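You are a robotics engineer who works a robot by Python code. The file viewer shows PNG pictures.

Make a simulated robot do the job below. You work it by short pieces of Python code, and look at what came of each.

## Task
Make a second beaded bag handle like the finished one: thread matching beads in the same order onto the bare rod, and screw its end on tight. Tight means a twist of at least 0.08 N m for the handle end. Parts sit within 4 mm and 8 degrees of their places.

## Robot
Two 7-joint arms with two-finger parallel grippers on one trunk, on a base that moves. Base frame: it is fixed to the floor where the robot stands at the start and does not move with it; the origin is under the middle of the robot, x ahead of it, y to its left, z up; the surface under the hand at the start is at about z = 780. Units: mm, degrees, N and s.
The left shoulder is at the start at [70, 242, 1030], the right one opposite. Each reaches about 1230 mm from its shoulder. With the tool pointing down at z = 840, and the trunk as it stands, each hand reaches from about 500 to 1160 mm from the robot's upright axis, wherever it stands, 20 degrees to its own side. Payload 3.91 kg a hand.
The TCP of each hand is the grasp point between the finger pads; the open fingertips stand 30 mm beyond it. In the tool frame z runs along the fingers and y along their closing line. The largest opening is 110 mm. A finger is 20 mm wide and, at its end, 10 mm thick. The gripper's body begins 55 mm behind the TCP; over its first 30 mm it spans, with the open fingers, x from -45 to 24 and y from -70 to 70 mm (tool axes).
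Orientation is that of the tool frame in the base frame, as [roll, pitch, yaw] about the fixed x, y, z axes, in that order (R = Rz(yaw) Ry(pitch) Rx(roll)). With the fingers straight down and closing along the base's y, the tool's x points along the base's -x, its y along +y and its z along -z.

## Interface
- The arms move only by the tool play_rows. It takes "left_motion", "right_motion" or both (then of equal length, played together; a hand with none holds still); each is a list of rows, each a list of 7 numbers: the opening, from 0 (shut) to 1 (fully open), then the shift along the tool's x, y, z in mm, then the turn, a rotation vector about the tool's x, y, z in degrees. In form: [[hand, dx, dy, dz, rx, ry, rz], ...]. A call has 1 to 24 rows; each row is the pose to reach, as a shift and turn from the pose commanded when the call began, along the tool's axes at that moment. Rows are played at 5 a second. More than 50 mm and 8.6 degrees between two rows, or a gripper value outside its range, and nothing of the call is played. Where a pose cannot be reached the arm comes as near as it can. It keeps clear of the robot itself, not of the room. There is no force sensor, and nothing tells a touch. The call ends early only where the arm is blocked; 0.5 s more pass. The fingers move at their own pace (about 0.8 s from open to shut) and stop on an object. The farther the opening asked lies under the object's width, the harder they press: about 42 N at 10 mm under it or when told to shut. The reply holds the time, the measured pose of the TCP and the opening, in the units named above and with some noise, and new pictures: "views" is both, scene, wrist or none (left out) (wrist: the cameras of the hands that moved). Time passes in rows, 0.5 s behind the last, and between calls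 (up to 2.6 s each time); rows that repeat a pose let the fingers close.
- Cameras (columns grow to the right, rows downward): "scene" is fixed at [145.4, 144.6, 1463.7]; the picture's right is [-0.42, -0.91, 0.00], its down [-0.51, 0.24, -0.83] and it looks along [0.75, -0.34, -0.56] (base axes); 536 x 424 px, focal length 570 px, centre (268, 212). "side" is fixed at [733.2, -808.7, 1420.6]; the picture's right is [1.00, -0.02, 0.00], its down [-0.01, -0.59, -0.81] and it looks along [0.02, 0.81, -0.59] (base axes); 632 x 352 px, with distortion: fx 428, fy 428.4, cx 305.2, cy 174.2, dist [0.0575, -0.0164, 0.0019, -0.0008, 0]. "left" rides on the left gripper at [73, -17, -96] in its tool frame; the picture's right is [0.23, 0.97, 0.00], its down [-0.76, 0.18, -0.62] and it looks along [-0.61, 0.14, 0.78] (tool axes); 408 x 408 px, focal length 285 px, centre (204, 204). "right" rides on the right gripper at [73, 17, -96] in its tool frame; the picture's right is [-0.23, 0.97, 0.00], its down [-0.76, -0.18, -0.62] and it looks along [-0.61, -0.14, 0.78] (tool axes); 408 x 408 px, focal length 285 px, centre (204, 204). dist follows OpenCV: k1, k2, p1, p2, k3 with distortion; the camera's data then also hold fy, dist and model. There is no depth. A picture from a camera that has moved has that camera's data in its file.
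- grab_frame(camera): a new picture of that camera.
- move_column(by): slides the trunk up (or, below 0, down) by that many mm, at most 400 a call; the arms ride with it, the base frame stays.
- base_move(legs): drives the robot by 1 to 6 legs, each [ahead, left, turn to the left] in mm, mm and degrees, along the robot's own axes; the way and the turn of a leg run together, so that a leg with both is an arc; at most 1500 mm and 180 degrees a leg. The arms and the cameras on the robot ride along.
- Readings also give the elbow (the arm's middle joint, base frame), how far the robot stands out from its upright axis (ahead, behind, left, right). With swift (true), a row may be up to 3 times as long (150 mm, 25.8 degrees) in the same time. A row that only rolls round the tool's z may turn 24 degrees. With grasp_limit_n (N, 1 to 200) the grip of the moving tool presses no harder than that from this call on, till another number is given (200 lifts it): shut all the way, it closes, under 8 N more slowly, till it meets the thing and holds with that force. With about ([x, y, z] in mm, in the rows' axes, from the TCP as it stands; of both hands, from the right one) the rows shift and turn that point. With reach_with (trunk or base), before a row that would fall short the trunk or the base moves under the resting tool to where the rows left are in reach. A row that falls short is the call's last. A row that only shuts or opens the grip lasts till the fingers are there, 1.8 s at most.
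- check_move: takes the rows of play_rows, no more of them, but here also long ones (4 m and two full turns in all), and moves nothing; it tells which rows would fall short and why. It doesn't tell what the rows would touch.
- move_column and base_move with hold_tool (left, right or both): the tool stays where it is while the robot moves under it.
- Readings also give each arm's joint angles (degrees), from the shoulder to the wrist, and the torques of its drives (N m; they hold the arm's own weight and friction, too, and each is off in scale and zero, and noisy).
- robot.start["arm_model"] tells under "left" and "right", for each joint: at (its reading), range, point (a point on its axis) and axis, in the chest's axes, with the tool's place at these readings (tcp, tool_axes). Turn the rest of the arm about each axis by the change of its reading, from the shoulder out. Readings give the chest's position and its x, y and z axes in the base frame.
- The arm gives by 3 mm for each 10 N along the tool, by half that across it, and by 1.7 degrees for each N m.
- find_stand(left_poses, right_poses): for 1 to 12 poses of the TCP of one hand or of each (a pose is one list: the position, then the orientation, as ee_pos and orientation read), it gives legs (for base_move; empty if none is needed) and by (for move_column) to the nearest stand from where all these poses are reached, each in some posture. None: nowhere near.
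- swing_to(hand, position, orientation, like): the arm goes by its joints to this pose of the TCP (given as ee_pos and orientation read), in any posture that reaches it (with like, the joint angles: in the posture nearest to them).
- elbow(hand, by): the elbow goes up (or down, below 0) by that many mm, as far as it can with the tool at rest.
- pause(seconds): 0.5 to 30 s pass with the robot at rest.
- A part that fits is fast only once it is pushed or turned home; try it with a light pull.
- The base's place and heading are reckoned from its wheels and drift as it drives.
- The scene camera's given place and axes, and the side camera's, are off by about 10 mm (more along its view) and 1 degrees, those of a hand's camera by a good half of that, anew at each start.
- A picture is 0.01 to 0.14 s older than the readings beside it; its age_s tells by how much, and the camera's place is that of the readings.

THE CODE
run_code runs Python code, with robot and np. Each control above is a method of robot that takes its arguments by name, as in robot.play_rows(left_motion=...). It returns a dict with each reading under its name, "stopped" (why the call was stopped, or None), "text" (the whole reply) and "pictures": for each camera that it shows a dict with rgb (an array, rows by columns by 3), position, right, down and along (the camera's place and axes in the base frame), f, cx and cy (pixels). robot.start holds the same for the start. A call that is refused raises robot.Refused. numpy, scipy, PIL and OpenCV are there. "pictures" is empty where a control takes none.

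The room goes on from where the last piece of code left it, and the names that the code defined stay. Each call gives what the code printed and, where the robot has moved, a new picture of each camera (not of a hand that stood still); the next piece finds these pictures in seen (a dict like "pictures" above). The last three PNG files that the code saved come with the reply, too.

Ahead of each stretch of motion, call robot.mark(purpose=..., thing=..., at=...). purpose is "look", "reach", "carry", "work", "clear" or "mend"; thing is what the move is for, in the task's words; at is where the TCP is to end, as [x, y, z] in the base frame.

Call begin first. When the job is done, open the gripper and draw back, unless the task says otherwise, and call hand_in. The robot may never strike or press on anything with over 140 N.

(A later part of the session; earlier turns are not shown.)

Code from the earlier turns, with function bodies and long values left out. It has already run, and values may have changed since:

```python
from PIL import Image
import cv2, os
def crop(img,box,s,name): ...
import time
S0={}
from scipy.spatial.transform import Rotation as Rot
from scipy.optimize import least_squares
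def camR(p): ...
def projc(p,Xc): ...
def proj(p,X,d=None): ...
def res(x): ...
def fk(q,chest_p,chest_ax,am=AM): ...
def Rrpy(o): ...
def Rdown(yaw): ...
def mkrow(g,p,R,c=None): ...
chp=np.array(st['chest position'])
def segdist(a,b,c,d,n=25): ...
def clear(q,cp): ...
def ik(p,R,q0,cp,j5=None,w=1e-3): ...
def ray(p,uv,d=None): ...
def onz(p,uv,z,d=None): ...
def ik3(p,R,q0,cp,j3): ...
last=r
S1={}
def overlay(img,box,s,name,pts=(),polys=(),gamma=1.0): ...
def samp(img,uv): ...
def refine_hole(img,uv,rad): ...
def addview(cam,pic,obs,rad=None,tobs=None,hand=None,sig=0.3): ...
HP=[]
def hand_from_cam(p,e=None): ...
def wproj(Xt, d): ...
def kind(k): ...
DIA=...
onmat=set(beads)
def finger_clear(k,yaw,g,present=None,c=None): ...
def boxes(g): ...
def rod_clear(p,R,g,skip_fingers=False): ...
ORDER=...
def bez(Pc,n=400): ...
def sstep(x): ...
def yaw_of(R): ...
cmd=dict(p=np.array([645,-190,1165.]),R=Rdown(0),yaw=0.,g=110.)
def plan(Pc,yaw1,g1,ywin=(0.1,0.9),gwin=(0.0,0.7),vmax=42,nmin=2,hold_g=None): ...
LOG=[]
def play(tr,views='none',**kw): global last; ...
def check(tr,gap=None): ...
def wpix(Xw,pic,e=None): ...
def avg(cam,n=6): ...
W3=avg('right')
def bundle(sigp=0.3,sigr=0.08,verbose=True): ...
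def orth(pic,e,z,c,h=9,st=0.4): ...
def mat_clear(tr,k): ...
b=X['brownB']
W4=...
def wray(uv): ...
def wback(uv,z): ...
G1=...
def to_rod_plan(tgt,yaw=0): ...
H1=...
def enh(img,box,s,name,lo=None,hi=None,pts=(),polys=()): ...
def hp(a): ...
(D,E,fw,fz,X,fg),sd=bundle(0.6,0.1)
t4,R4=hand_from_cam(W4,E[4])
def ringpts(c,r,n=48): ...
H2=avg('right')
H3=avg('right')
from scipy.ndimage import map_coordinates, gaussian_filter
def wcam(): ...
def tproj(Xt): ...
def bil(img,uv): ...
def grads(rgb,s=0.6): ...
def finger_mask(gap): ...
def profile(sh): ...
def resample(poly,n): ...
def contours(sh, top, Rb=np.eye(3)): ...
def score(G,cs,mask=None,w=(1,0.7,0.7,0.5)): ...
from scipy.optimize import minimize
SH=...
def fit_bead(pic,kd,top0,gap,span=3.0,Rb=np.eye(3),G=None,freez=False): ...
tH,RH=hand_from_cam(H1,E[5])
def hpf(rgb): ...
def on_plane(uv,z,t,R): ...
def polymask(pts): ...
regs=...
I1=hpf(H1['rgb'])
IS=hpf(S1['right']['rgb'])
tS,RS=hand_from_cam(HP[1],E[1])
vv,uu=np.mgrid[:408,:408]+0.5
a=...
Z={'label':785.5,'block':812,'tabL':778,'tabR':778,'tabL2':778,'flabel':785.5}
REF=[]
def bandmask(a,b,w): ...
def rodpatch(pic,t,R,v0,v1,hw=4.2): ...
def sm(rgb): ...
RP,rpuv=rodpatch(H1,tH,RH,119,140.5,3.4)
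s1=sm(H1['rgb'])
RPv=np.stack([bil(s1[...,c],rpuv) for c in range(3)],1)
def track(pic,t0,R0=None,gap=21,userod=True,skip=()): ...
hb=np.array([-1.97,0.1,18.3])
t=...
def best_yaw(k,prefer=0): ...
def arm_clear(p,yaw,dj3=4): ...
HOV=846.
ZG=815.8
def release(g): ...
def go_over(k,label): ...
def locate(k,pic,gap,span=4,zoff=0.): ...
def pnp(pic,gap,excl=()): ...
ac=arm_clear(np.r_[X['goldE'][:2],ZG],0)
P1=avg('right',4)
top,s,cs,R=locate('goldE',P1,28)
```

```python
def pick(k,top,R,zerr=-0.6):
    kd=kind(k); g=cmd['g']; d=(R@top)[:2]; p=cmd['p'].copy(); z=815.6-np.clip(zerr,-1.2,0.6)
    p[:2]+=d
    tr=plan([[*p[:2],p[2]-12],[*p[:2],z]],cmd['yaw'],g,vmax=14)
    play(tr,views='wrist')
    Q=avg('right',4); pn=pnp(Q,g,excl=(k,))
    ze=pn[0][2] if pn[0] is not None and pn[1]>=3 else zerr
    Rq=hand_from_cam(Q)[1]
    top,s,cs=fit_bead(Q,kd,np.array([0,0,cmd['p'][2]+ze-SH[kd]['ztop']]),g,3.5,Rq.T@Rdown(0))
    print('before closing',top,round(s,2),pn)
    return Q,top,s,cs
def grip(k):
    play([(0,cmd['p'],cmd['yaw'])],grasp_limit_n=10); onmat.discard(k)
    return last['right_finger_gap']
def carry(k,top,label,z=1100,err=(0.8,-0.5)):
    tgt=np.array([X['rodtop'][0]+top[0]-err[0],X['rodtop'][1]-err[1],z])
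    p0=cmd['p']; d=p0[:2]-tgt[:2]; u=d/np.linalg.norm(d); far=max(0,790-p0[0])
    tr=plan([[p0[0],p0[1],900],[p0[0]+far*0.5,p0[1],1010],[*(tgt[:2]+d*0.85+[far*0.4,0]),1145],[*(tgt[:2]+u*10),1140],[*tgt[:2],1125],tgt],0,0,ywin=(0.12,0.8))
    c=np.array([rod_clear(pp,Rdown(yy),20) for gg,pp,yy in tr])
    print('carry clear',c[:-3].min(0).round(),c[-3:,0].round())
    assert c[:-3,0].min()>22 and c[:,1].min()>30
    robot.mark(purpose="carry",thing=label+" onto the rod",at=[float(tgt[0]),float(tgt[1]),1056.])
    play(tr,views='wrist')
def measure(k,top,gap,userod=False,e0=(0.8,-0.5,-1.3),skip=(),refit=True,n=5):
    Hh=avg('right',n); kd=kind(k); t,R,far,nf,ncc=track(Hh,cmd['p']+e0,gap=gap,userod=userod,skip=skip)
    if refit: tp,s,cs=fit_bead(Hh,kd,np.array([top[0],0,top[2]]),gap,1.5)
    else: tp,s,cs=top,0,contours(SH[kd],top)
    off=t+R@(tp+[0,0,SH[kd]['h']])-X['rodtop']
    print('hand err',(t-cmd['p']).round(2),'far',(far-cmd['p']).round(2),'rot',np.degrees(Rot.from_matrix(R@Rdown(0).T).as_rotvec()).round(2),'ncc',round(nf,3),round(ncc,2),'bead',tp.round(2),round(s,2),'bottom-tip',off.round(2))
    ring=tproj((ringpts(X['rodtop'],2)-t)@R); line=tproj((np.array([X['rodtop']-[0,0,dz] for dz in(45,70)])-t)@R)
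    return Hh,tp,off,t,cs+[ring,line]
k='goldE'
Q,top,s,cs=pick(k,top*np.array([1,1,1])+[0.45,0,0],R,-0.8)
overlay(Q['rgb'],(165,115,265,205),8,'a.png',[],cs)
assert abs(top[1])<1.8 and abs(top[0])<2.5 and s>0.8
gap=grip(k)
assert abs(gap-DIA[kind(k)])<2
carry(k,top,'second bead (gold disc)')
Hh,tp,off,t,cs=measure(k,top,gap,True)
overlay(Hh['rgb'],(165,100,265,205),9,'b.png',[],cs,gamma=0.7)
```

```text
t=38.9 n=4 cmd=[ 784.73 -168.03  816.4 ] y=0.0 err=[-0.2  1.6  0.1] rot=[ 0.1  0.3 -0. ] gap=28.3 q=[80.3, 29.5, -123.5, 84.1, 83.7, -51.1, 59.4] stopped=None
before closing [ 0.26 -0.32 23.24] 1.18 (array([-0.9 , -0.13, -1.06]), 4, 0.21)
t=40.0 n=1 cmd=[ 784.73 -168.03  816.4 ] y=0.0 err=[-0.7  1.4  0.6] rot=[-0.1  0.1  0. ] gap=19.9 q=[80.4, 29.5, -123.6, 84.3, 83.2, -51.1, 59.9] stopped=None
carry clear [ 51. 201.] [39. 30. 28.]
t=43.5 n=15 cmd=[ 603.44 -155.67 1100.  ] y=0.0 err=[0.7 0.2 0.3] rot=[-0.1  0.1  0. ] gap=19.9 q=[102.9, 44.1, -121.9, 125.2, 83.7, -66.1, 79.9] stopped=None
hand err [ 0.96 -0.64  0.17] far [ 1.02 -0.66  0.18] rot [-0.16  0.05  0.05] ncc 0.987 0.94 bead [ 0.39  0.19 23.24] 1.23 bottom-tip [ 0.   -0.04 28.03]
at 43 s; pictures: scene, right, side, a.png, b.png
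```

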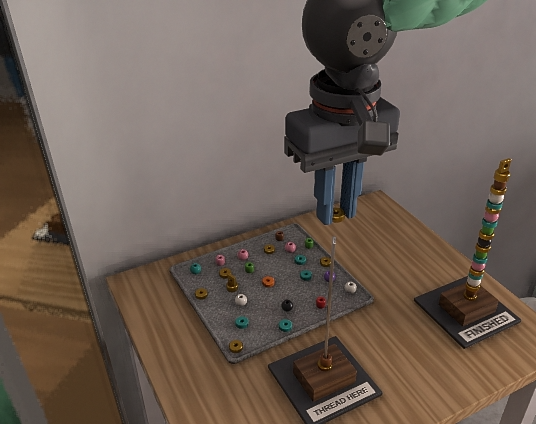

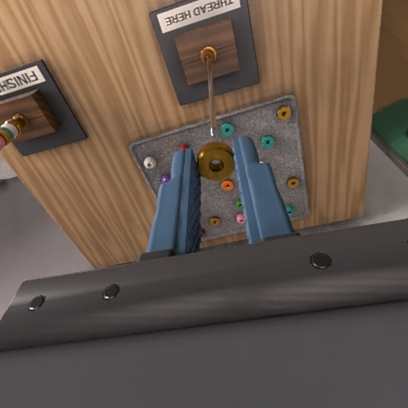

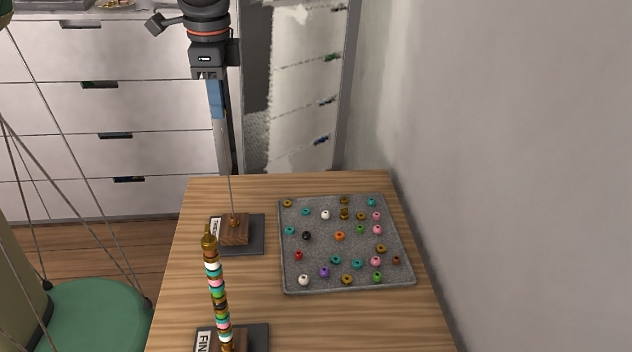

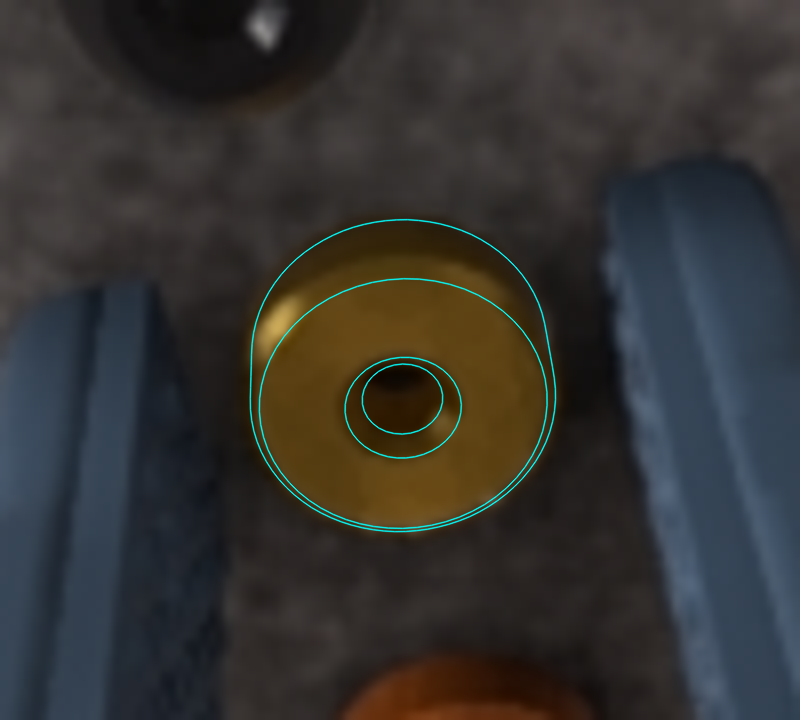

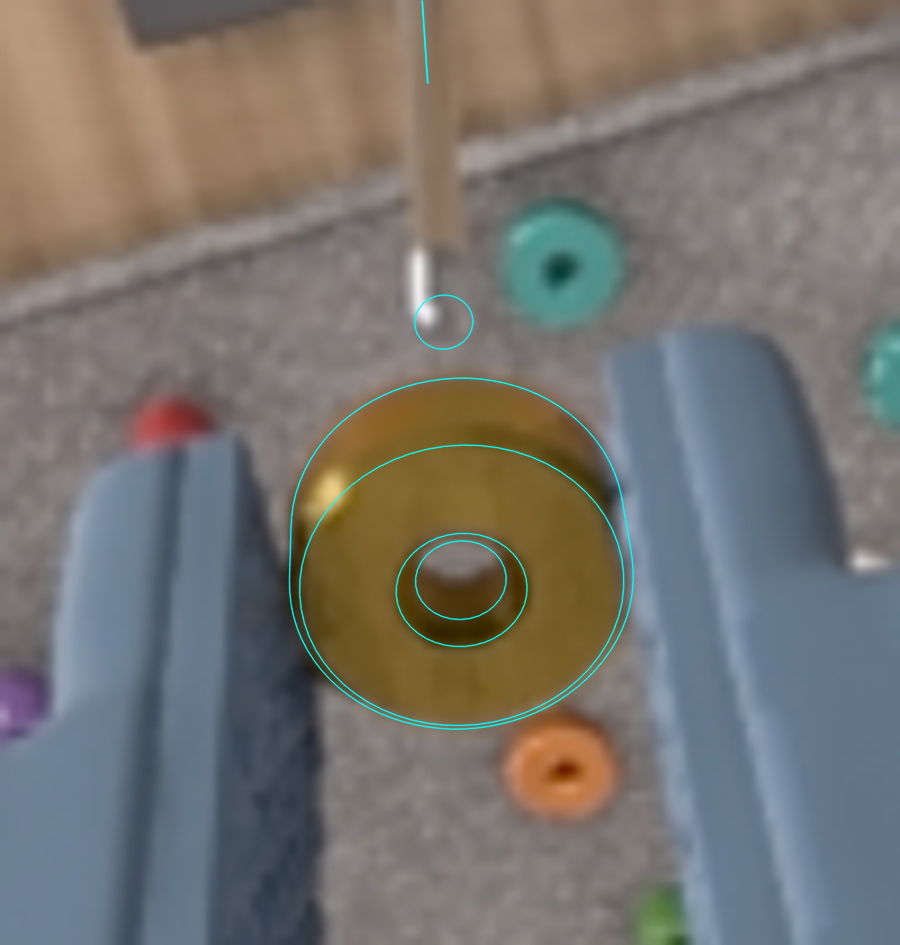

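```python
def lower(off,above):
    p=cmd['p']-np.r_[off[:2],0]; dz=off[2]-above
    play(plan([p-[0,0,dz*0.3],p-[0,0,dz]],0,0,vmax=11),views='wrist')
def insert(off,depth):
    p=cmd['p']-np.r_[off[:2],0]; tot=off[2]+depth
    dzs=[off[2]*0.4,off[2]+1.5,off[2]+6]
    while dzs[-1]<tot-7: dzs.append(dzs[-1]+6)
    dzs=[d for d in dzs if d<tot-1]+[tot]
    play([(0,p-[0,0,dz],0) for dz in dzs],views='wrist')
lower(off,5)
Hh,tp,off,t,cs=measure(k,tp,gap)
overlay(Hh['rgb'],(165,100,265,205),8,'a.png',[],cs,gamma=0.7)
assert np.abs(off[:2]).max()<2
insert(off,15)
Hh,tp2,off2,t,cs=measure(k,tp,gap)
overlay(Hh['rgb'],(165,100,265,205),8,'b.png',[],[],gamma=0.7)
```

```text
t=44.5 n=3 cmd=[ 603.43 -155.64 1076.97] y=0.0 err=[-0.6  0.  -0.7] rot=[-0.1  0.1  0. ] gap=19.9 q=[100.8, 43.6, -122.4, 124.4, 81.6, -65.2, 80.5] stopped=None
hand err [ 0.65 -0.05  0.1 ] far [ 0.65 -0.05  0.1 ] rot [-0.16  0.06  0.06] ncc 0.986 -0.36 bead [ 0.43  0.17 23.24] 1.24 bottom-tip [-0.36  0.57  4.94]
t=46.0 n=5 cmd=[ 603.79 -156.2  1057.03] y=0.0 err=[0.  1.2 0.1] rot=[-0.1  0.1  0. ] gap=19.9 q=[99.8, 43.0, -123.6, 123.7, 80.1, -63.8, 80.9] stopped=None
hand err [-0.27 -0.25 -0.75] far [-0.27 -0.25 -0.75] rot [-0.14  0.05  0.06] ncc 0.985 0.4 bead [ 0.45  0.16 23.24] 1.21 bottom-tip [ -0.93  -0.2  -15.85]
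at 46 s; pictures: scene, right, side, a.png, b.png
```

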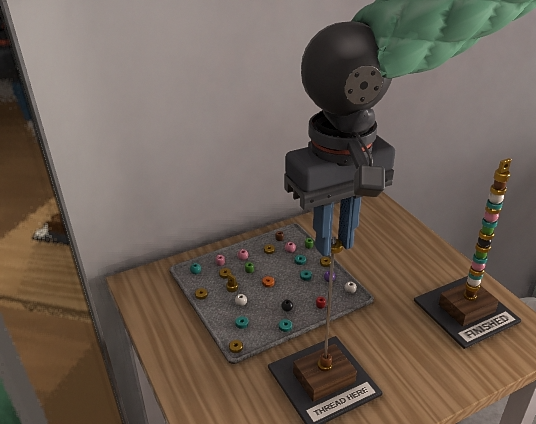

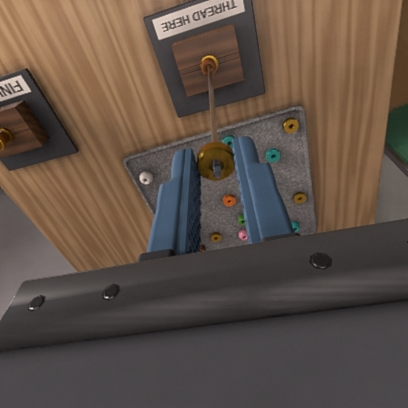

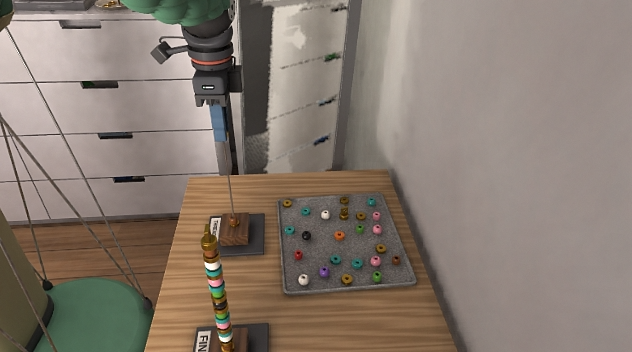

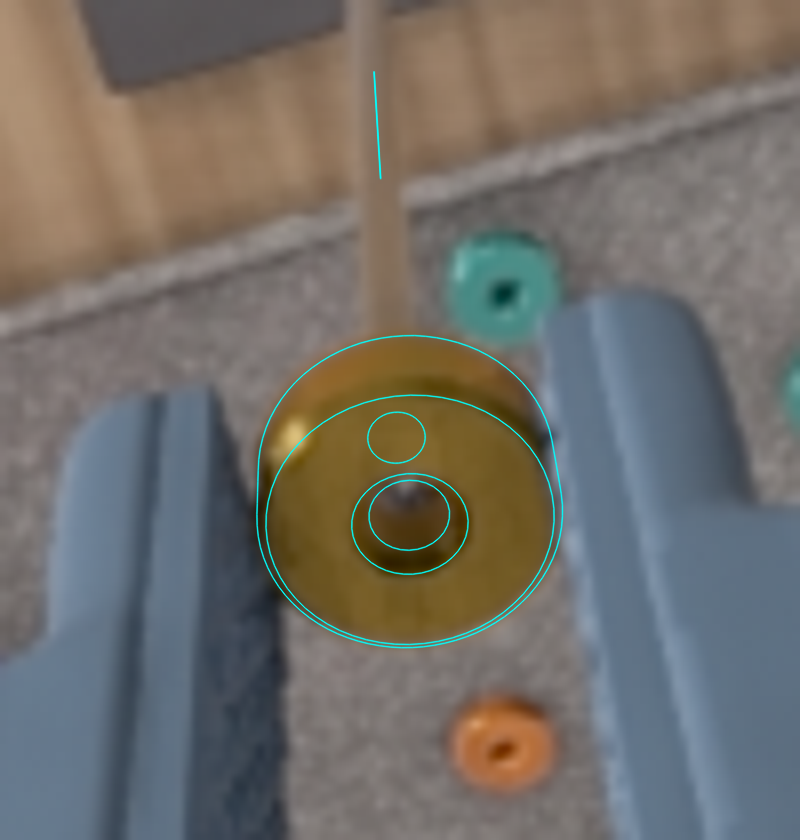

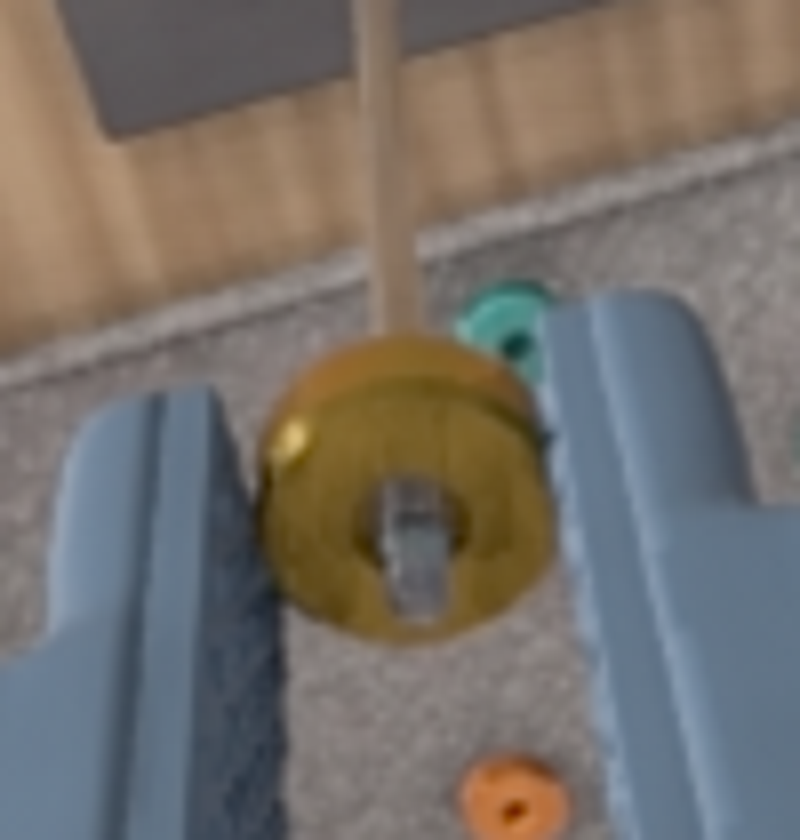

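```python
print('pred tip',cs[4].mean(0))
LABEL=dict(gold='gold disc',teal='teal disc',white='white round bead',pink='pink round bead',black='black round bead',green='green barrel',brown='brown barrel')
BIAS=np.array([-0.35,0,0]); ST={}
def panel(ims,name='a.png'):
    h=max(i.shape[0] for i in ims); Image.fromarray(np.hstack([np.pad(i,((0,h-i.shape[0]),(0,4),(0,0))) for i in ims])).save(name)
def cyc_pick(k,rel=True):
    n=ORDER.index(k)+1; ST.clear(); ST.update(k=k,label=f'bead {n} ({LABEL[kind(k)]})',ims=[])
    g=DIA[kind(k)]+8
    if rel: release(max(g,last['right_finger_gap']+6))
    go_over(k,ST['label'])
    P1=avg('right',4); pn=pnp(P1,g); ze=pn[0][2] if pn[0] is not None and pn[1]>=3 else -0.8
    top,s,cs,R=locate(k,P1,g,zoff=ze); print('hover',top.round(2),round(s,2),pn)
    ST['ims'].append(overlay(P1['rgb'],(165,85,265,205),4,None,[],cs[:1]))
    ST['stack']=avg('scene',3)
    panel(ST['ims'])
    assert s>0.75 and np.abs(top[:2]).max()<3.6
    Q,top,s,cs=pick(k,top,R,ze); ST['top']=top
    ST['ims'].append(overlay(Q['rgb'],(175,120,255,205),5.6,None,[],cs)); panel(ST['ims'])
    assert abs(top[1])<2 and abs(top[0])<2.5 and s>0.75
    ST['gap']=grip(k)
    assert abs(ST['gap']-DIA[kind(k)])<2
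def cyc_thread(depth=None,skip=()):
    k=ST['k']; top=ST['top']; h=SH[kind(k)]['h']
    carry(k,top,ST['label'],z=X['rodtop'][2]+7+top[2]+h,err=(1.0,-0.4))
    Hh,tp,off,t,cs=measure(k,top,ST['gap'],e0=(0.8,-0.4,-0.5),skip=skip); ST.update(tp=tp,off=off,Hh=Hh)
    ST['ims'].append(overlay(Hh['rgb'],(175,100,255,205),4.6,None,[],cs,gamma=0.7)); panel(ST['ims'])
    assert np.abs(off[:2]).max()<2.6 and np.abs(tp-top)[0]<0.8 and 4<off[2]<10
    insert(off-BIAS,depth or max(15,h+5))
    Hh,tp2,off2,t,cs=measure(k,tp,ST['gap'],e0=(0,-0.3,-0.8),skip=skip,n=3); ST.update(off2=off2,H2=Hh)
    ST['ims'].append(overlay(Hh['rgb'],(175,120,255,205),5.6,None,[cs[4].mean(0)],[],gamma=0.7)); 
    ST['ims'].append(overlay(ST['stack']['rgb'],(305,230,350,385),3.1,None,gamma=0.8)); panel(ST['ims'])
cyc_pick('whiteB'); cyc_thread()
```

```text
pred tip [217.53 175.7 ]
t=46.6 n=1 cmd=[ 603.79 -156.2  1057.03] y=0.0 err=[0.3 1.1 0.6] rot=[-0.1  0.2  0. ] gap=27.9 q=[99.8, 43.1, -123.5, 123.6, 80.2, -63.8, 80.8] stopped=None
whiteB yaw 0 finger clear 22.7 rod clear [12. 11. 37.] [ 69. 221.] arm [153. 164.]
t=49.7 n=12 cmd=[ 795.25 -109.36  846.  ] y=0.0 err=[-0.1  1.4  0.4] rot=[-0.1  0.2  0. ] gap=27.9 q=[81.8, 25.5, -122.1, 83.9, 84.7, -53.9, 62.3] stopped=None
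hover [-0.12  0.49 46.02] 1.47 (array([-0.54, -0.72,  0.32]), 6, 0.28)
t=50.9 n=4 cmd=[ 795.27 -108.93  815.28] y=0.0 err=[ 0.2 -0.4  1.3] rot=[-0.1  0.2 -0.1] gap=27.9 q=[79.2, 24.5, -121.8, 81.0, 83.8, -52.8, 61.6] stopped=None
before closing [-0.34  0.09 14.77] 1.37 (array([-0.88, -0.51, -0.21]), 3, 0.34)
t=51.9 n=1 cmd=[ 795.27 -108.93  815.28] y=0.0 err=[ 0.2 -0.3  1. ] rot=[-0.2  0.3  0. ] gap=18.6 q=[79.9, 24.3, -122.7, 81.2, 84.7, -52.4, 61.5] stopped=None
carry clear [ 36. 217.] [18. 11. 10.]
t=56.1 n=16 cmd=[ 602.64 -155.77 1078.97] y=0.0 err=[-0.6  0.8  0.5] rot=[-0.1  0.   0. ] gap=18.6 q=[101.6, 43.6, -122.8, 124.8, 82.2, -65.0, 80.5] stopped=None
hand err [-0.32 -0.22  0.32] far [-0.32 -0.22  0.32] rot [-0.13  0.14  0.06] ncc 0.973 0.5 bead [-0.32 -0.05 14.77] 1.2 bottom-tip [-1.4   0.06  7.32]
t=57.6 n=6 cmd=[ 603.69 -155.83 1050.84] y=0.0 err=[0.1 0.5 0.9] rot=[-0.1  0.1  0. ] gap=18.6 q=[99.2, 43.0, -123.3, 123.4, 79.8, -63.9, 80.9] stopped=None
hand err [ 0.29 -0.03  0.28] far [ 0.29 -0.03  0.28] rot [-0.13  0.11  0.05] ncc 0.972 -0.27 bead [ 0.06  0.03 14.77] 1.22 bottom-tip [ -0.12   0.27 -20.84]
at 58 s; pictures: scene, right, side, a.png
```

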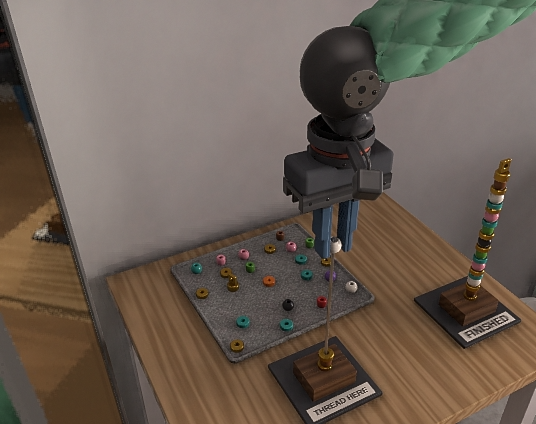

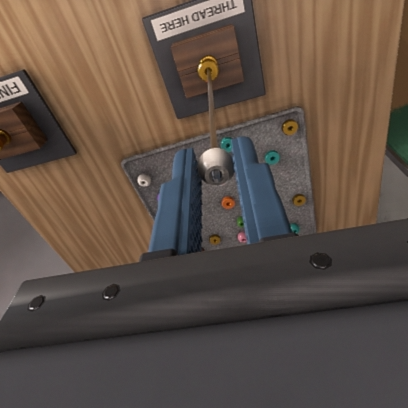

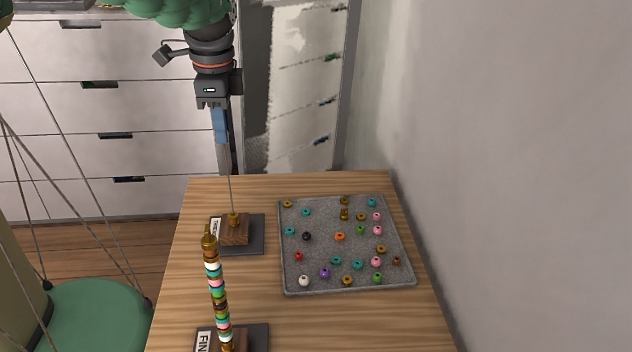

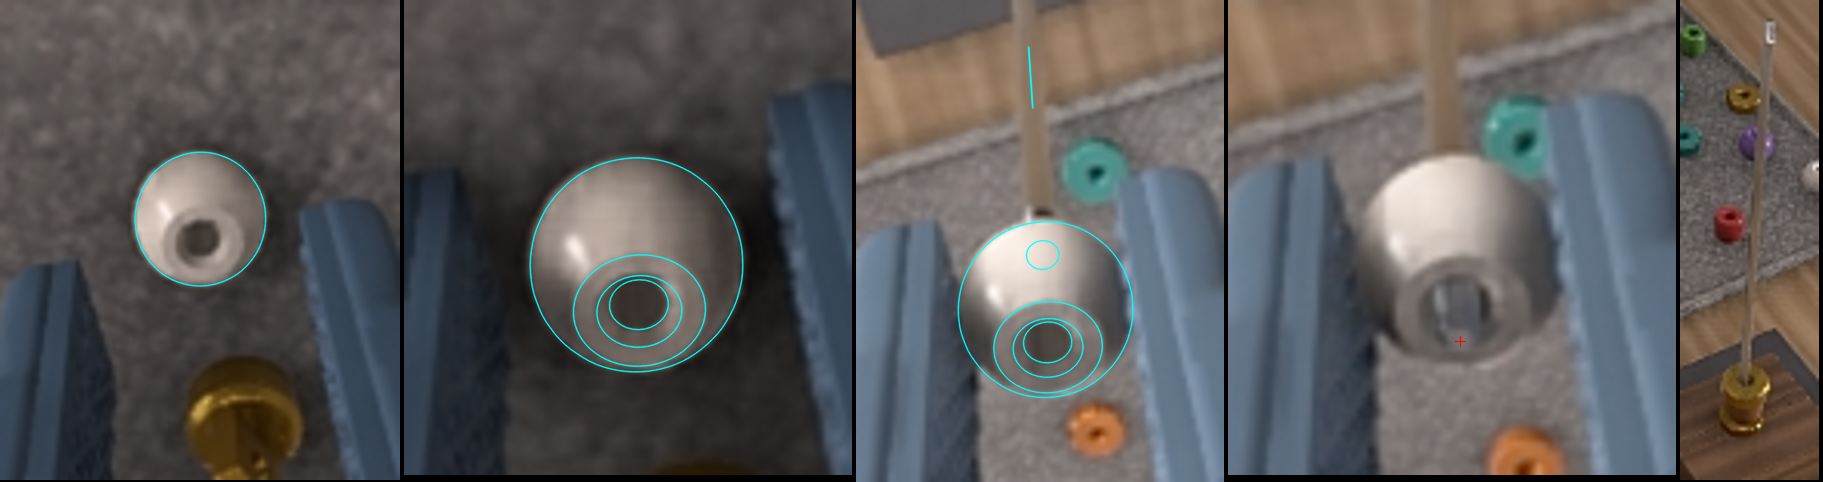

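```python
def patch_shift(a,b,c,hw=8):
    A_=gaussian_filter(a.astype(float),(0.6,0.6,0)); B_=gaussian_filter(b.astype(float),(0.6,0.6,0))
    g=np.stack(np.meshgrid(np.arange(-hw,hw+1),np.arange(-hw,hw+1)),-1).reshape(-1,2)+np.array(c)
    f=lambda I,uv:np.stack([map_coordinates(I[...,i],[uv[:,1]-.5,uv[:,0]-.5],order=3,prefilter=False,mode='nearest') for i in range(3)],1)
    ra=f(A_,g); ra=(ra-ra.mean(0))/ra.std()
    def res(x):
        rb=f(B_,g+x); return ((rb-rb.mean(0))/rb.std()-ra).ravel()
    best=min(((np.sum(res(np.array([i,j]))**2),(i,j)) for i in range(-2,3) for j in range(-2,3)))[1]
    o=least_squares(res,np.array(best,float)+0.01); return o.x,np.sqrt(np.mean(o.fun**2))
def world_shifts(Anow,ref,keys):
    out={}
    for j in keys:
        c=proj(ref,XREF[j]-[0,0,3],D['scene'])[0]; d,e=patch_shift(ref['rgb'],Anow['rgb'],c,7)
        out[j]=((onz(ref,c+d,XREF[j][2]-3,D['scene'])-XREF[j])[:2],e)
    return out
XREF={k_:v.copy() for k_,v in X.items()}
An=avg('scene',6)
for nm,im in[('after 2nd',ST['stack']),('now',An)]:
    print(nm,{j:(v[0].round(1).tolist(),round(v[1],2)) for j,v in world_shifts(im,S0['scene'],['goldF','tealC','tealD','whiteA','red','tealround','pinkbarrel','goldD','b1','b2','b3','b4']).items()})
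print(LOG[-4][1]['right_joint torques'],LOG[-3][1]['right_joint torques'],LOG[-5][1]['right_joint torques'])
overlay(An['rgb'],(160,215,400,424),5,'a.png',[proj(An,X[j],D['scene'])[0] for j in onmat])
```

```text
after 2nd {'goldF': ([-0.4, 0.1], np.float64(0.44)), 'tealC': ([0.0, -0.0], np.float64(0.1)), 'tealD': ([-0.1, 0.1], np.float64(0.09)), 'whiteA': ([-0.2, 0.1], np.float64(0.09)), 'red': ([0.0, 0.1], np.float64(0.08)), 'tealround': ([-0.1, -0.2], np.float64(0.14)), 'pinkbarrel': ([1.0, 2.3], np.float64(1.19)), 'goldD': ([-0.2, 0.0], np.float64(0.17)), 'b1': ([-0.1, -0.0], np.float64(0.06)), 'b2': ([0.6, -0.2], np.float64(0.36)), 'b3': ([0.0, -0.0], np.float64(0.08)), 'b4': ([-0.2, 0.1], np.float64(0.06))}
now {'goldF': ([0.1, -1.7], np.float64(0.16)), 'tealC': ([-0.1, -1.6], np.float64(0.24)), 'tealD': ([0.2, -1.4], np.float64(0.26)), 'whiteA': ([0.5, -1.7], np.float64(0.2)), 'red': ([0.3, -1.6], np.float64(0.2)), 'tealround': ([0.0, -1.6], np.float64(0.22)), 'pinkbarrel': ([-0.1, -1.6], np.float64(0.21)), 'goldD': ([0.1, -1.7], np.float64(0.13)), 'b1': ([-0.1, 0.1], np.float64(0.06)), 'b2': ([0.7, -0.4], np.float64(0.41)), 'b3': ([0.1, -0.1], np.float64(0.12)), 'b4': ([-0.3, 0.1], np.float64(0.07))}
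[50.56, 1.12, 16.07, -1.25, -0.15, 0.21, 0.07] [48.97, 0.36, 15.42, -1.93, -0.13, 0.19, -0.08] [50.71, 1.17, 16.71, -1.14, -0.15, 0.14, 0.01]
at 58 s; pictures: a.png
```

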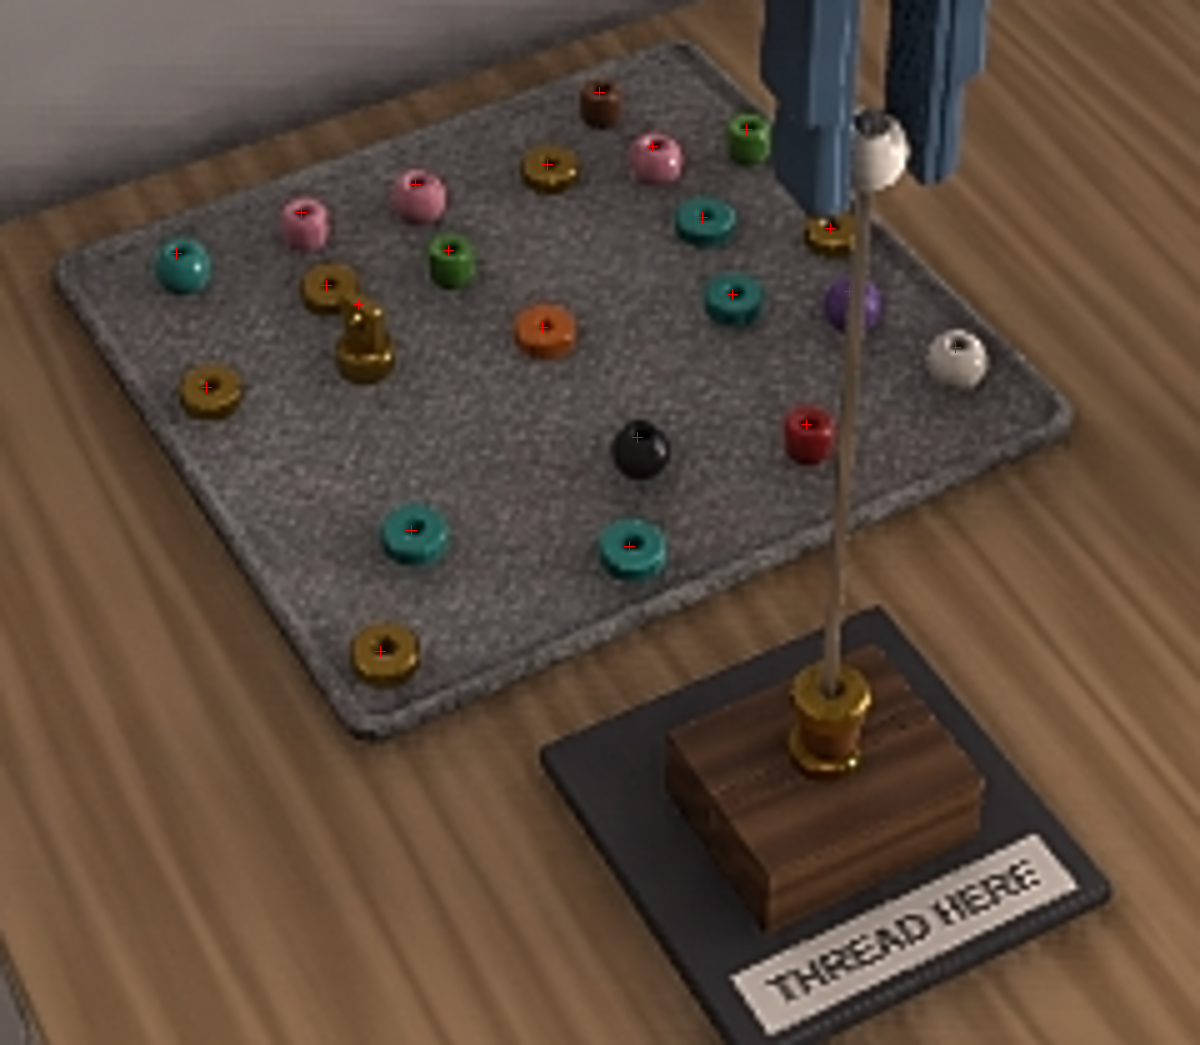

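```python
for j in onmat: X[j]=XREF[j]+[0.1,-1.6,0]
REF=[r_ for r_ in REF if r_[3]!='rim']
BIAS=np.array([-0.45,0,0])
def pick(k,top,R,zerr=-0.4):
    kd=kind(k); g=cmd['g']; d=(R@top)[:2]; p=cmd['p'].copy()
    z=(817.0 if SH[kd]['t']=='disc' else 818.2)-np.clip(zerr-0.3,-1.2,0.0)
    p[:2]+=d
    tr=plan([[*p[:2],p[2]-12],[*p[:2],z]],cmd['yaw'],g,vmax=14)
    play(tr,views='wrist')
    Q=avg('right',4); pn=pnp(Q,g,excl=(k,))
    ze=pn[0][2] if pn[0] is not None and pn[1]>=3 else zerr-0.3
    Rq=hand_from_cam(Q)[1]
    top,s,cs=fit_bead(Q,kd,np.array([0,0,cmd['p'][2]+ze-SH[kd]['ztop']]),g,3.5,Rq.T@Rdown(0))
    print('before closing',top,round(s,2),pn)
    return Q,top,s,cs
DIA.update(white=19,pink=19,black=19)
def carry(k,top,label,z=1100,err=(0.4,-0.3)):
    err=(0.4,-0.3)
    tgt=np.array([X['rodtop'][0]+top[0]-err[0]+BIAS[0],X['rodtop'][1]-err[1],z])
    p0=cmd['p']; d=p0[:2]-tgt[:2]; u=d/np.linalg.norm(d); far=max(0,790-p0[0])
    tr=plan([[p0[0],p0[1],900],[p0[0]+far*0.5,p0[1],1010],[*(tgt[:2]+d*0.85+[far*0.4,0]),1145],[*(tgt[:2]+u*10),1140],[*tgt[:2],1125],tgt],0,0,ywin=(0.12,0.8))
    c=np.array([rod_clear(pp,Rdown(yy),20) for gg,pp,yy in tr])
    print('carry clear',c[:-3].min(0).round(),c[-3:,0].round())
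    assert c[:-3,0].min()>22 and c[:,1].min()>30
    robot.mark(purpose="carry",thing=label+" onto the rod",at=[float(tgt[0]),float(tgt[1]),1056.])
    play(tr,views='wrist')
cyc_pick('tealB'); cyc_thread()
```

```text
t=58.2 n=1 cmd=[ 603.69 -155.83 1050.84] y=0.0 err=[0.5 1.  0.7] rot=[-0.1  0.1  0. ] gap=28.9 q=[99.1, 43.0, -123.3, 123.3, 79.9, -63.9, 80.8] stopped=None
tealB yaw 10 finger clear 9.4 rod clear [12. 10. 28.] [ 64. 157.] arm [210. 113.]
t=61.3 n=13 cmd=[ 807.18 -237.99  846.  ] y=10.0 err=[-0.2  0.7 -0.7] rot=[ 0.06  0.21 -0.2 ] gap=28.9 q=[83.3, 34.7, -123.9, 84.2, 87.3, -51.8, 42.4] stopped=None
hover [-1.14 -0.33 53.15] 0.99 (array([-1.34, -0.58, -0.75]), 3, 0.16)
t=62.3 n=3 cmd=[ 807.94 -238.    818.05] y=10.0 err=[-0.  -0.  -1.1] rot=[ 0.06  0.21 -0.2 ] gap=28.9 q=[80.9, 33.6, -123.4, 81.6, 86.8, -50.8, 41.7] stopped=None
before closing [ 0.3  -0.09 25.03] 0.97 (array([-0.93, -0.29, -0.92]), 4, 0.22)
t=63.5 n=1 cmd=[ 807.94 -238.    818.05] y=10.0 err=[-1.4  1.2 -0. ] rot=[-0.1  -0.02 -0.2 ] gap=20.4 q=[80.9, 33.7, -123.5, 81.8, 86.3, -50.7, 42.1] stopped=None
carry clear [ 37. 158.] [20. 12. 11.]
t=67.1 n=16 cmd=[ 603.43 -155.87 1080.63] y=0.0 err=[ 0.3  0.1 -1. ] rot=[ 0.2  0.2 -0.1] gap=20.4 q=[101.4, 43.7, -122.6, 124.6, 82.2, -64.8, 80.4] stopped=None
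hand err [ 0.1   0.41 -0.28] far [ 0.1   0.41 -0.28] rot [ 0.19  0.19 -0.06] ncc 0.994 0.24 bead [-0.1  -0.1  25.03] 1.19 bottom-tip [-0.47  0.71  6.72]
t=68.5 n=5 cmd=[ 603.44 -156.58 1058.91] y=0.0 err=[ 0.2 -0.8 -0.2] rot=[ 0.2  0.2 -0.1] gap=20.4 q=[99.6, 43.5, -123.1, 123.8, 80.3, -63.9, 80.6] stopped=None
hand err [-0.16 -0.93  0.07] far [-0.16 -0.93  0.07] rot [ 0.2   0.2  -0.07] ncc 0.993 0.16 bead [-0.07  0.01 25.03] 1.19 bottom-tip [ -0.74  -1.21 -14.65]
at 69 s; pictures: scene, right, side, a.png
```

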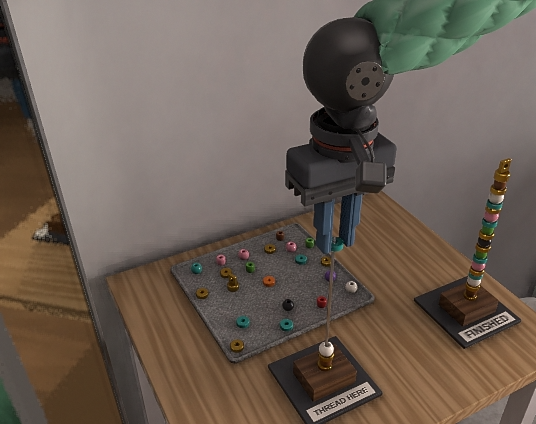

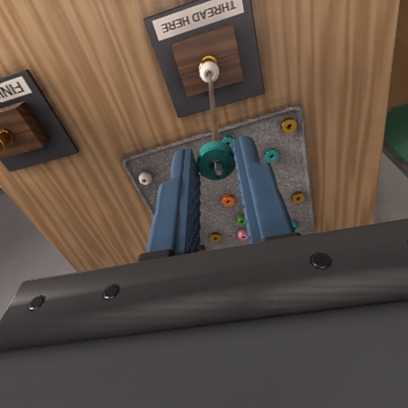

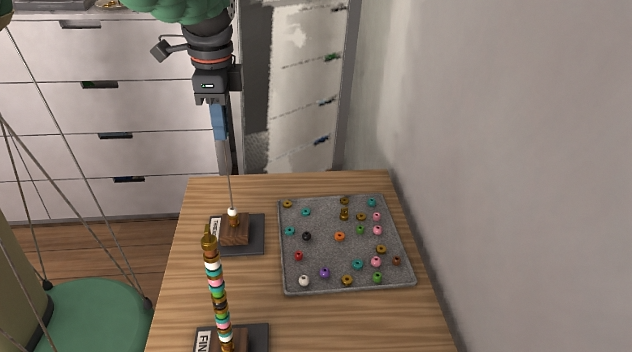

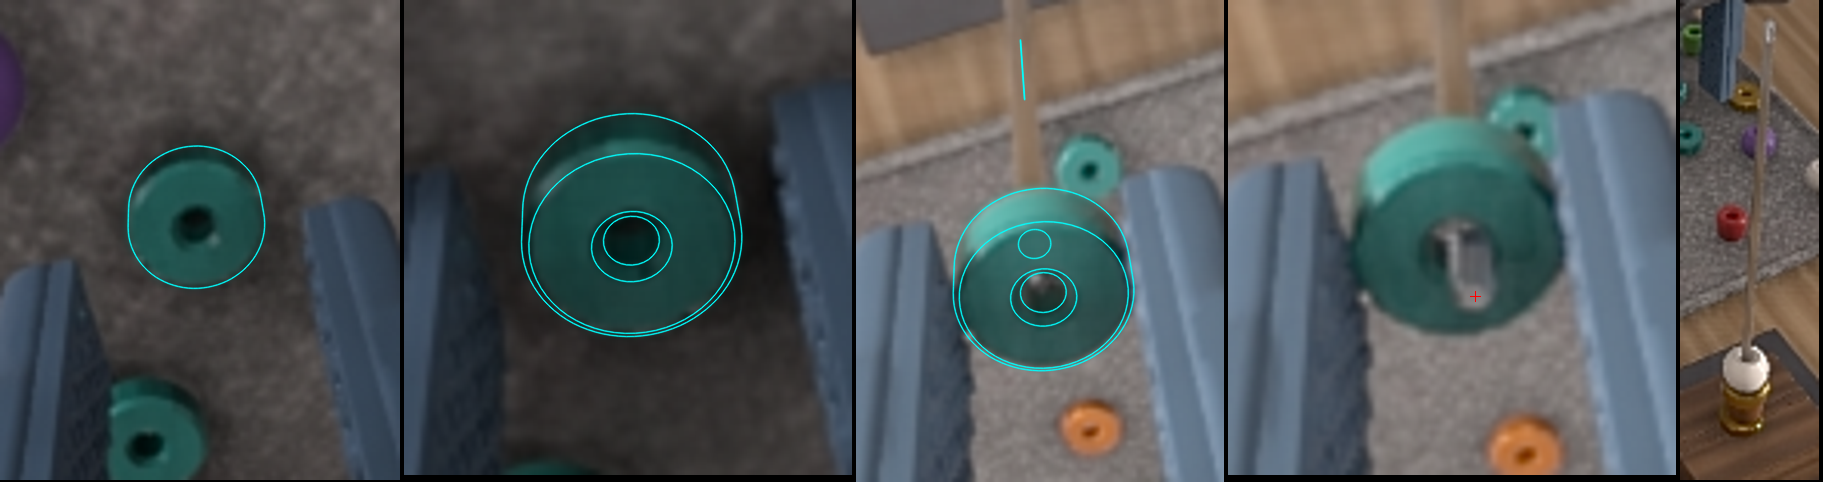

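```python
def orthrgb(pic,t,R,z,xs,ys):
    G=np.stack(np.meshgrid(xs,ys),-1); Pw=np.c_[G.reshape(-1,2),np.full(G.shape[0]*G.shape[1],z)]
    uv=tproj((Pw-t)@R); return np.stack([bil(pic['rgb'][...,c].astype(float),uv) for c in range(3)],-1).reshape(len(ys),len(xs),3)
xs=np.arange(830,900,0.2); ys=np.arange(-320,-280,0.2)
ims=[orthrgb(HP[i],*hand_from_cam(HP[i],E[i]),785,xs,ys) for i in(1,2,3,5)]
ims=[np.clip(i/np.percentile(i,99)*255,0,255).astype(np.uint8) for i in ims]
Image.fromarray(np.vstack([np.hstack(ims[:2]),np.hstack(ims[2:])])).resize((1400,800)).save('a.png')
overlay(W3['rgb'],(0,0,70,80),10,'b.png',gamma=0.7)
enh(An['rgb'].astype(float),(220,325,280,370),16,'c.png',30,150)
for uv in[(160+362/5,215+737/5),(160+1073/5,215+415/5),(160+683/5,215+42/5),(160+54/5,215+268/5)]: print(onz(An,uv,784,D['scene']))
```

```text
[688.08 -50.19 784.  ]
[ 712.24 -315.31  784.  ]
[ 953.99 -294.32  784.  ]
[930.08 -30.41 784.  ]
at 69 s; pictures: a.png, b.png, c.png
```

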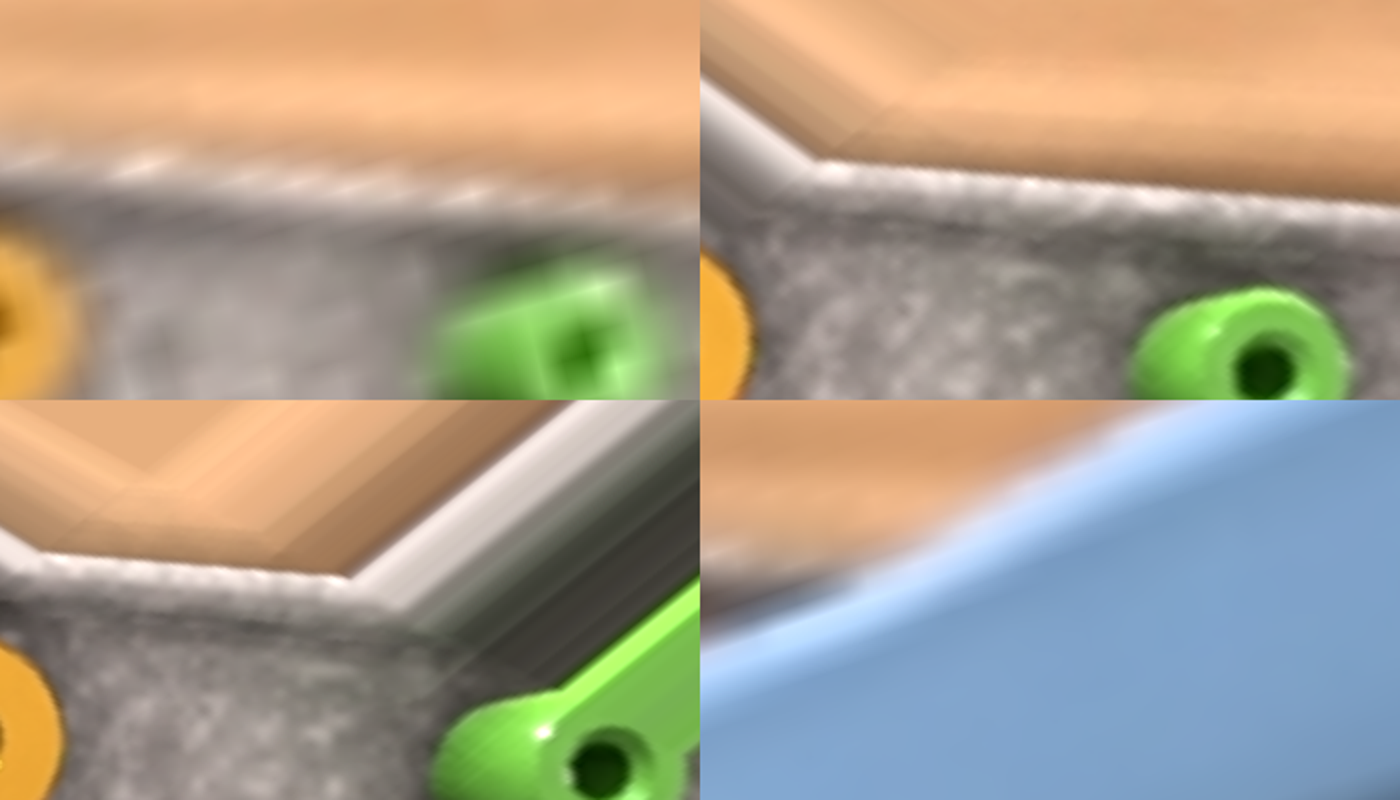

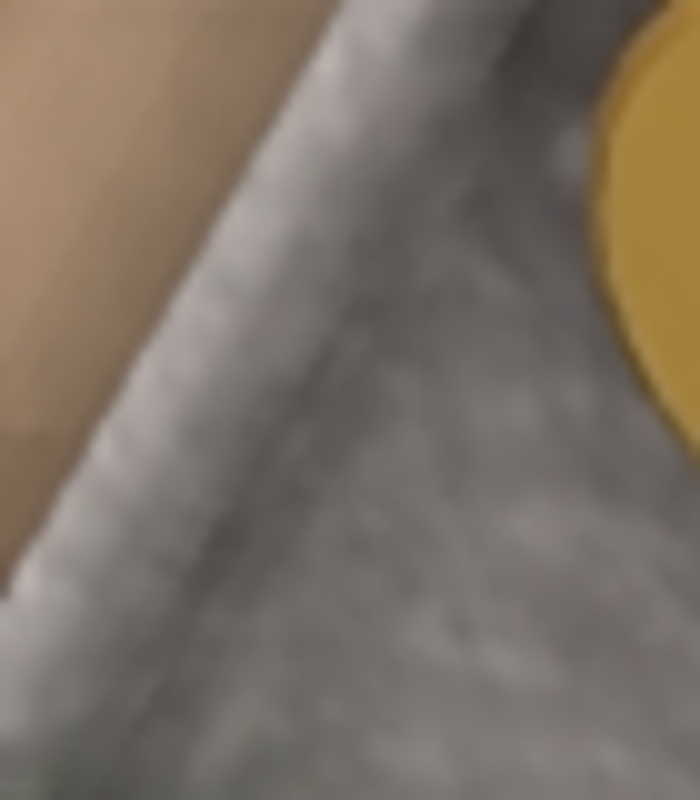

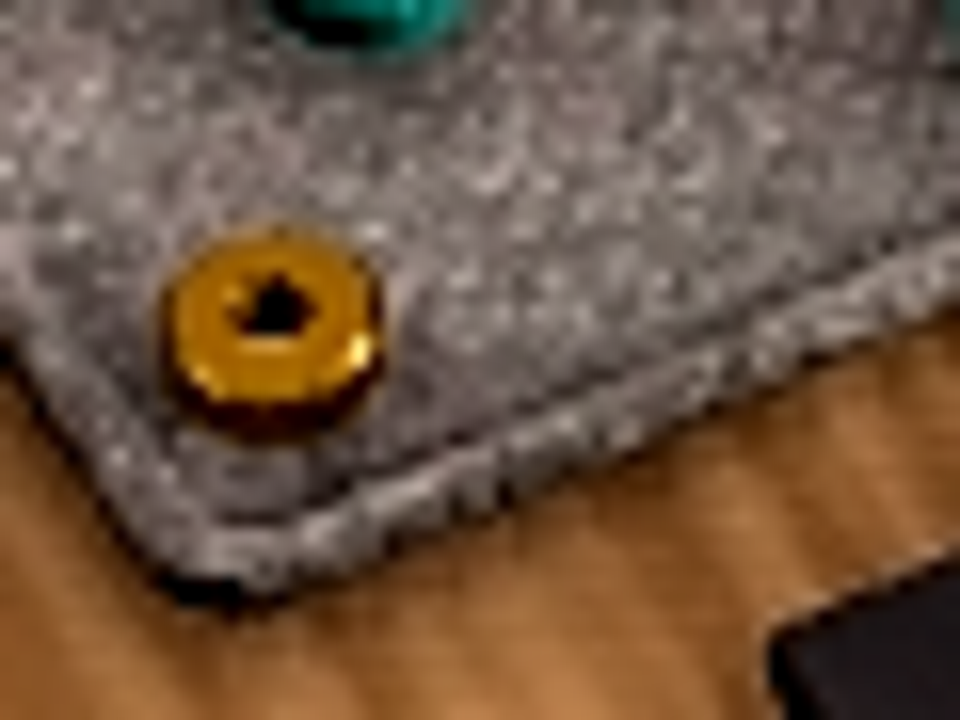

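```python
import matplotlib
a=np.array([712.2,-313.7]); b=np.array([954,-292.7]); u=(b-a)/np.linalg.norm(b-a); nrm=np.array([u[1],-u[0]])  # outward (-y)
ss=np.arange(-15,15,0.1)
def prof(fn,img,l0,l1,z=785):
    L=np.arange(l0,l1,0.5); Pw=np.array([[*(a+u*l+nrm*s),z] for s in ss for l in L]); uv=fn(Pw)
    v=np.stack([bil(img[...,c].astype(float),uv) for c in range(3)],-1).reshape(len(ss),len(L),3).mean(1); return v
rows=[]
def wf(i): 
    t,R=hand_from_cam(HP[i],E[i]); return (lambda Pw:tproj((Pw-t)@R)),t+R@wcam()[0]
cases=[('W2',*wf(2),HP[2]['rgb'],132,152),('W3',*wf(3),HP[3]['rgb'],128,150),('S0r',*wf(0),HP[0]['rgb'],60,100),('S1',*wf(1),HP[1]['rgb'],60,100),
 ('scene',lambda Pw:proj(S0['scene'],Pw,D['scene']),S0['scene']['position']+camR(S0['scene'])@D['scene'][:3],S0['scene']['rgb'],132,152),('side',lambda Pw:proj(S0['side'],Pw,D['side']),S0['side']['position'],S0['side']['rgb'],60,100)]
img=np.zeros((6*130,1200,3),np.uint8)
for i,(nm,fn,C,im,l0,l1) in enumerate(cases):
    v=prof(fn,im,l0,l1); slope=-((C[:2]-a)@nrm)/(C[2]-785)
    ch=(v[:,0]-v[:,2])/v.sum(1); mid=(ch[:60].mean()+ch[-40:].mean())/2; e=ss[np.argmax(ch>mid)]
    lum=v.mean(1); dk=ss[50:200][np.argmin(lum[50:200])]
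    print(nm,'slope',round(slope,2),'wood edge',round(e,1),'dark',round(dk,1))
    img[i*130:i*130+125]=np.repeat(np.clip(v/v.max()*255,0,255),4,0)[None].astype(np.uint8)
for s_ in range(-15,15,5): img[:,int((s_+15)*40)]=255
Image.fromarray(img).save('a.png')
```

```text
Traceback (most recent call last):
  File "code36", line 2, in <module>
    import matplotlib
ModuleNotFoundError: No module named 'matplotlib'
at 69 s; pictures: none, as the robot has not moved
```

```python
a=np.array([712.2,-313.7]); b=np.array([954,-292.7]); u=(b-a)/np.linalg.norm(b-a); nrm=np.array([u[1],-u[0]])  # outward (-y)
ss=np.arange(-15,15,0.1)
def prof(fn,img,l0,l1,z=785):
    L=np.arange(l0,l1,0.5); Pw=np.array([[*(a+u*l+nrm*s),z] for s in ss for l in L]); uv=fn(Pw)
    v=np.stack([bil(img[...,c].astype(float),uv) for c in range(3)],-1).reshape(len(ss),len(L),3).mean(1); return v
def wf(i): 
    t,R=hand_from_cam(HP[i],E[i]); return (lambda Pw:tproj((Pw-t)@R)),t+R@wcam()[0]
cases=[('W2',*wf(2),HP[2]['rgb'],132,152),('W3',*wf(3),HP[3]['rgb'],128,150),('S0r',*wf(0),HP[0]['rgb'],60,100),('S1',*wf(1),HP[1]['rgb'],60,100),
 ('scene',lambda Pw:proj(S0['scene'],Pw,D['scene']),S0['scene']['position']+camR(S0['scene'])@D['scene'][:3],S0['scene']['rgb'],132,152),('side',lambda Pw:proj(S0['side'],Pw,D['side']),S0['side']['position'],S0['side']['rgb'],60,100)]
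img=np.zeros((6*130,1200,3),np.uint8)
for i,(nm,fn,C,im,l0,l1) in enumerate(cases):
    v=prof(fn,im,l0,l1); slope=-((C[:2]-a)@nrm)/(C[2]-785)
    ch=(v[:,0]-v[:,2])/v.sum(1); mid=(ch[:60].mean()+ch[-40:].mean())/2; e=ss[np.argmax(ch>mid)]
    lum=v.mean(1); dk=ss[50:200][np.argmin(lum[50:200])]
    print(nm,'slope',round(slope,2),'wood edge',round(e,1),'dark',round(dk,1))
    img[i*130:i*130+125]=np.repeat(np.clip(v/v.max()*255,0,255),4,0)[None].astype(np.uint8)
for s_ in range(-15,15,5): img[:,int((s_+15)*40)]=255
Image.fromarray(img).save('a.png')
```

```text
W2 slope 0.2 wood edge 1.9 dark -3.9
W3 slope 0.28 wood edge 2.0 dark -3.7
S0r slope -0.2 wood edge 2.1 dark -5.0
S1 slope 0.3 wood edge 2.5 dark -4.1
scene slope 0.74 wood edge 2.4 dark -3.8
side slope -0.78 wood edge 3.7 dark 4.6
at 69 s; pictures: a.png
```

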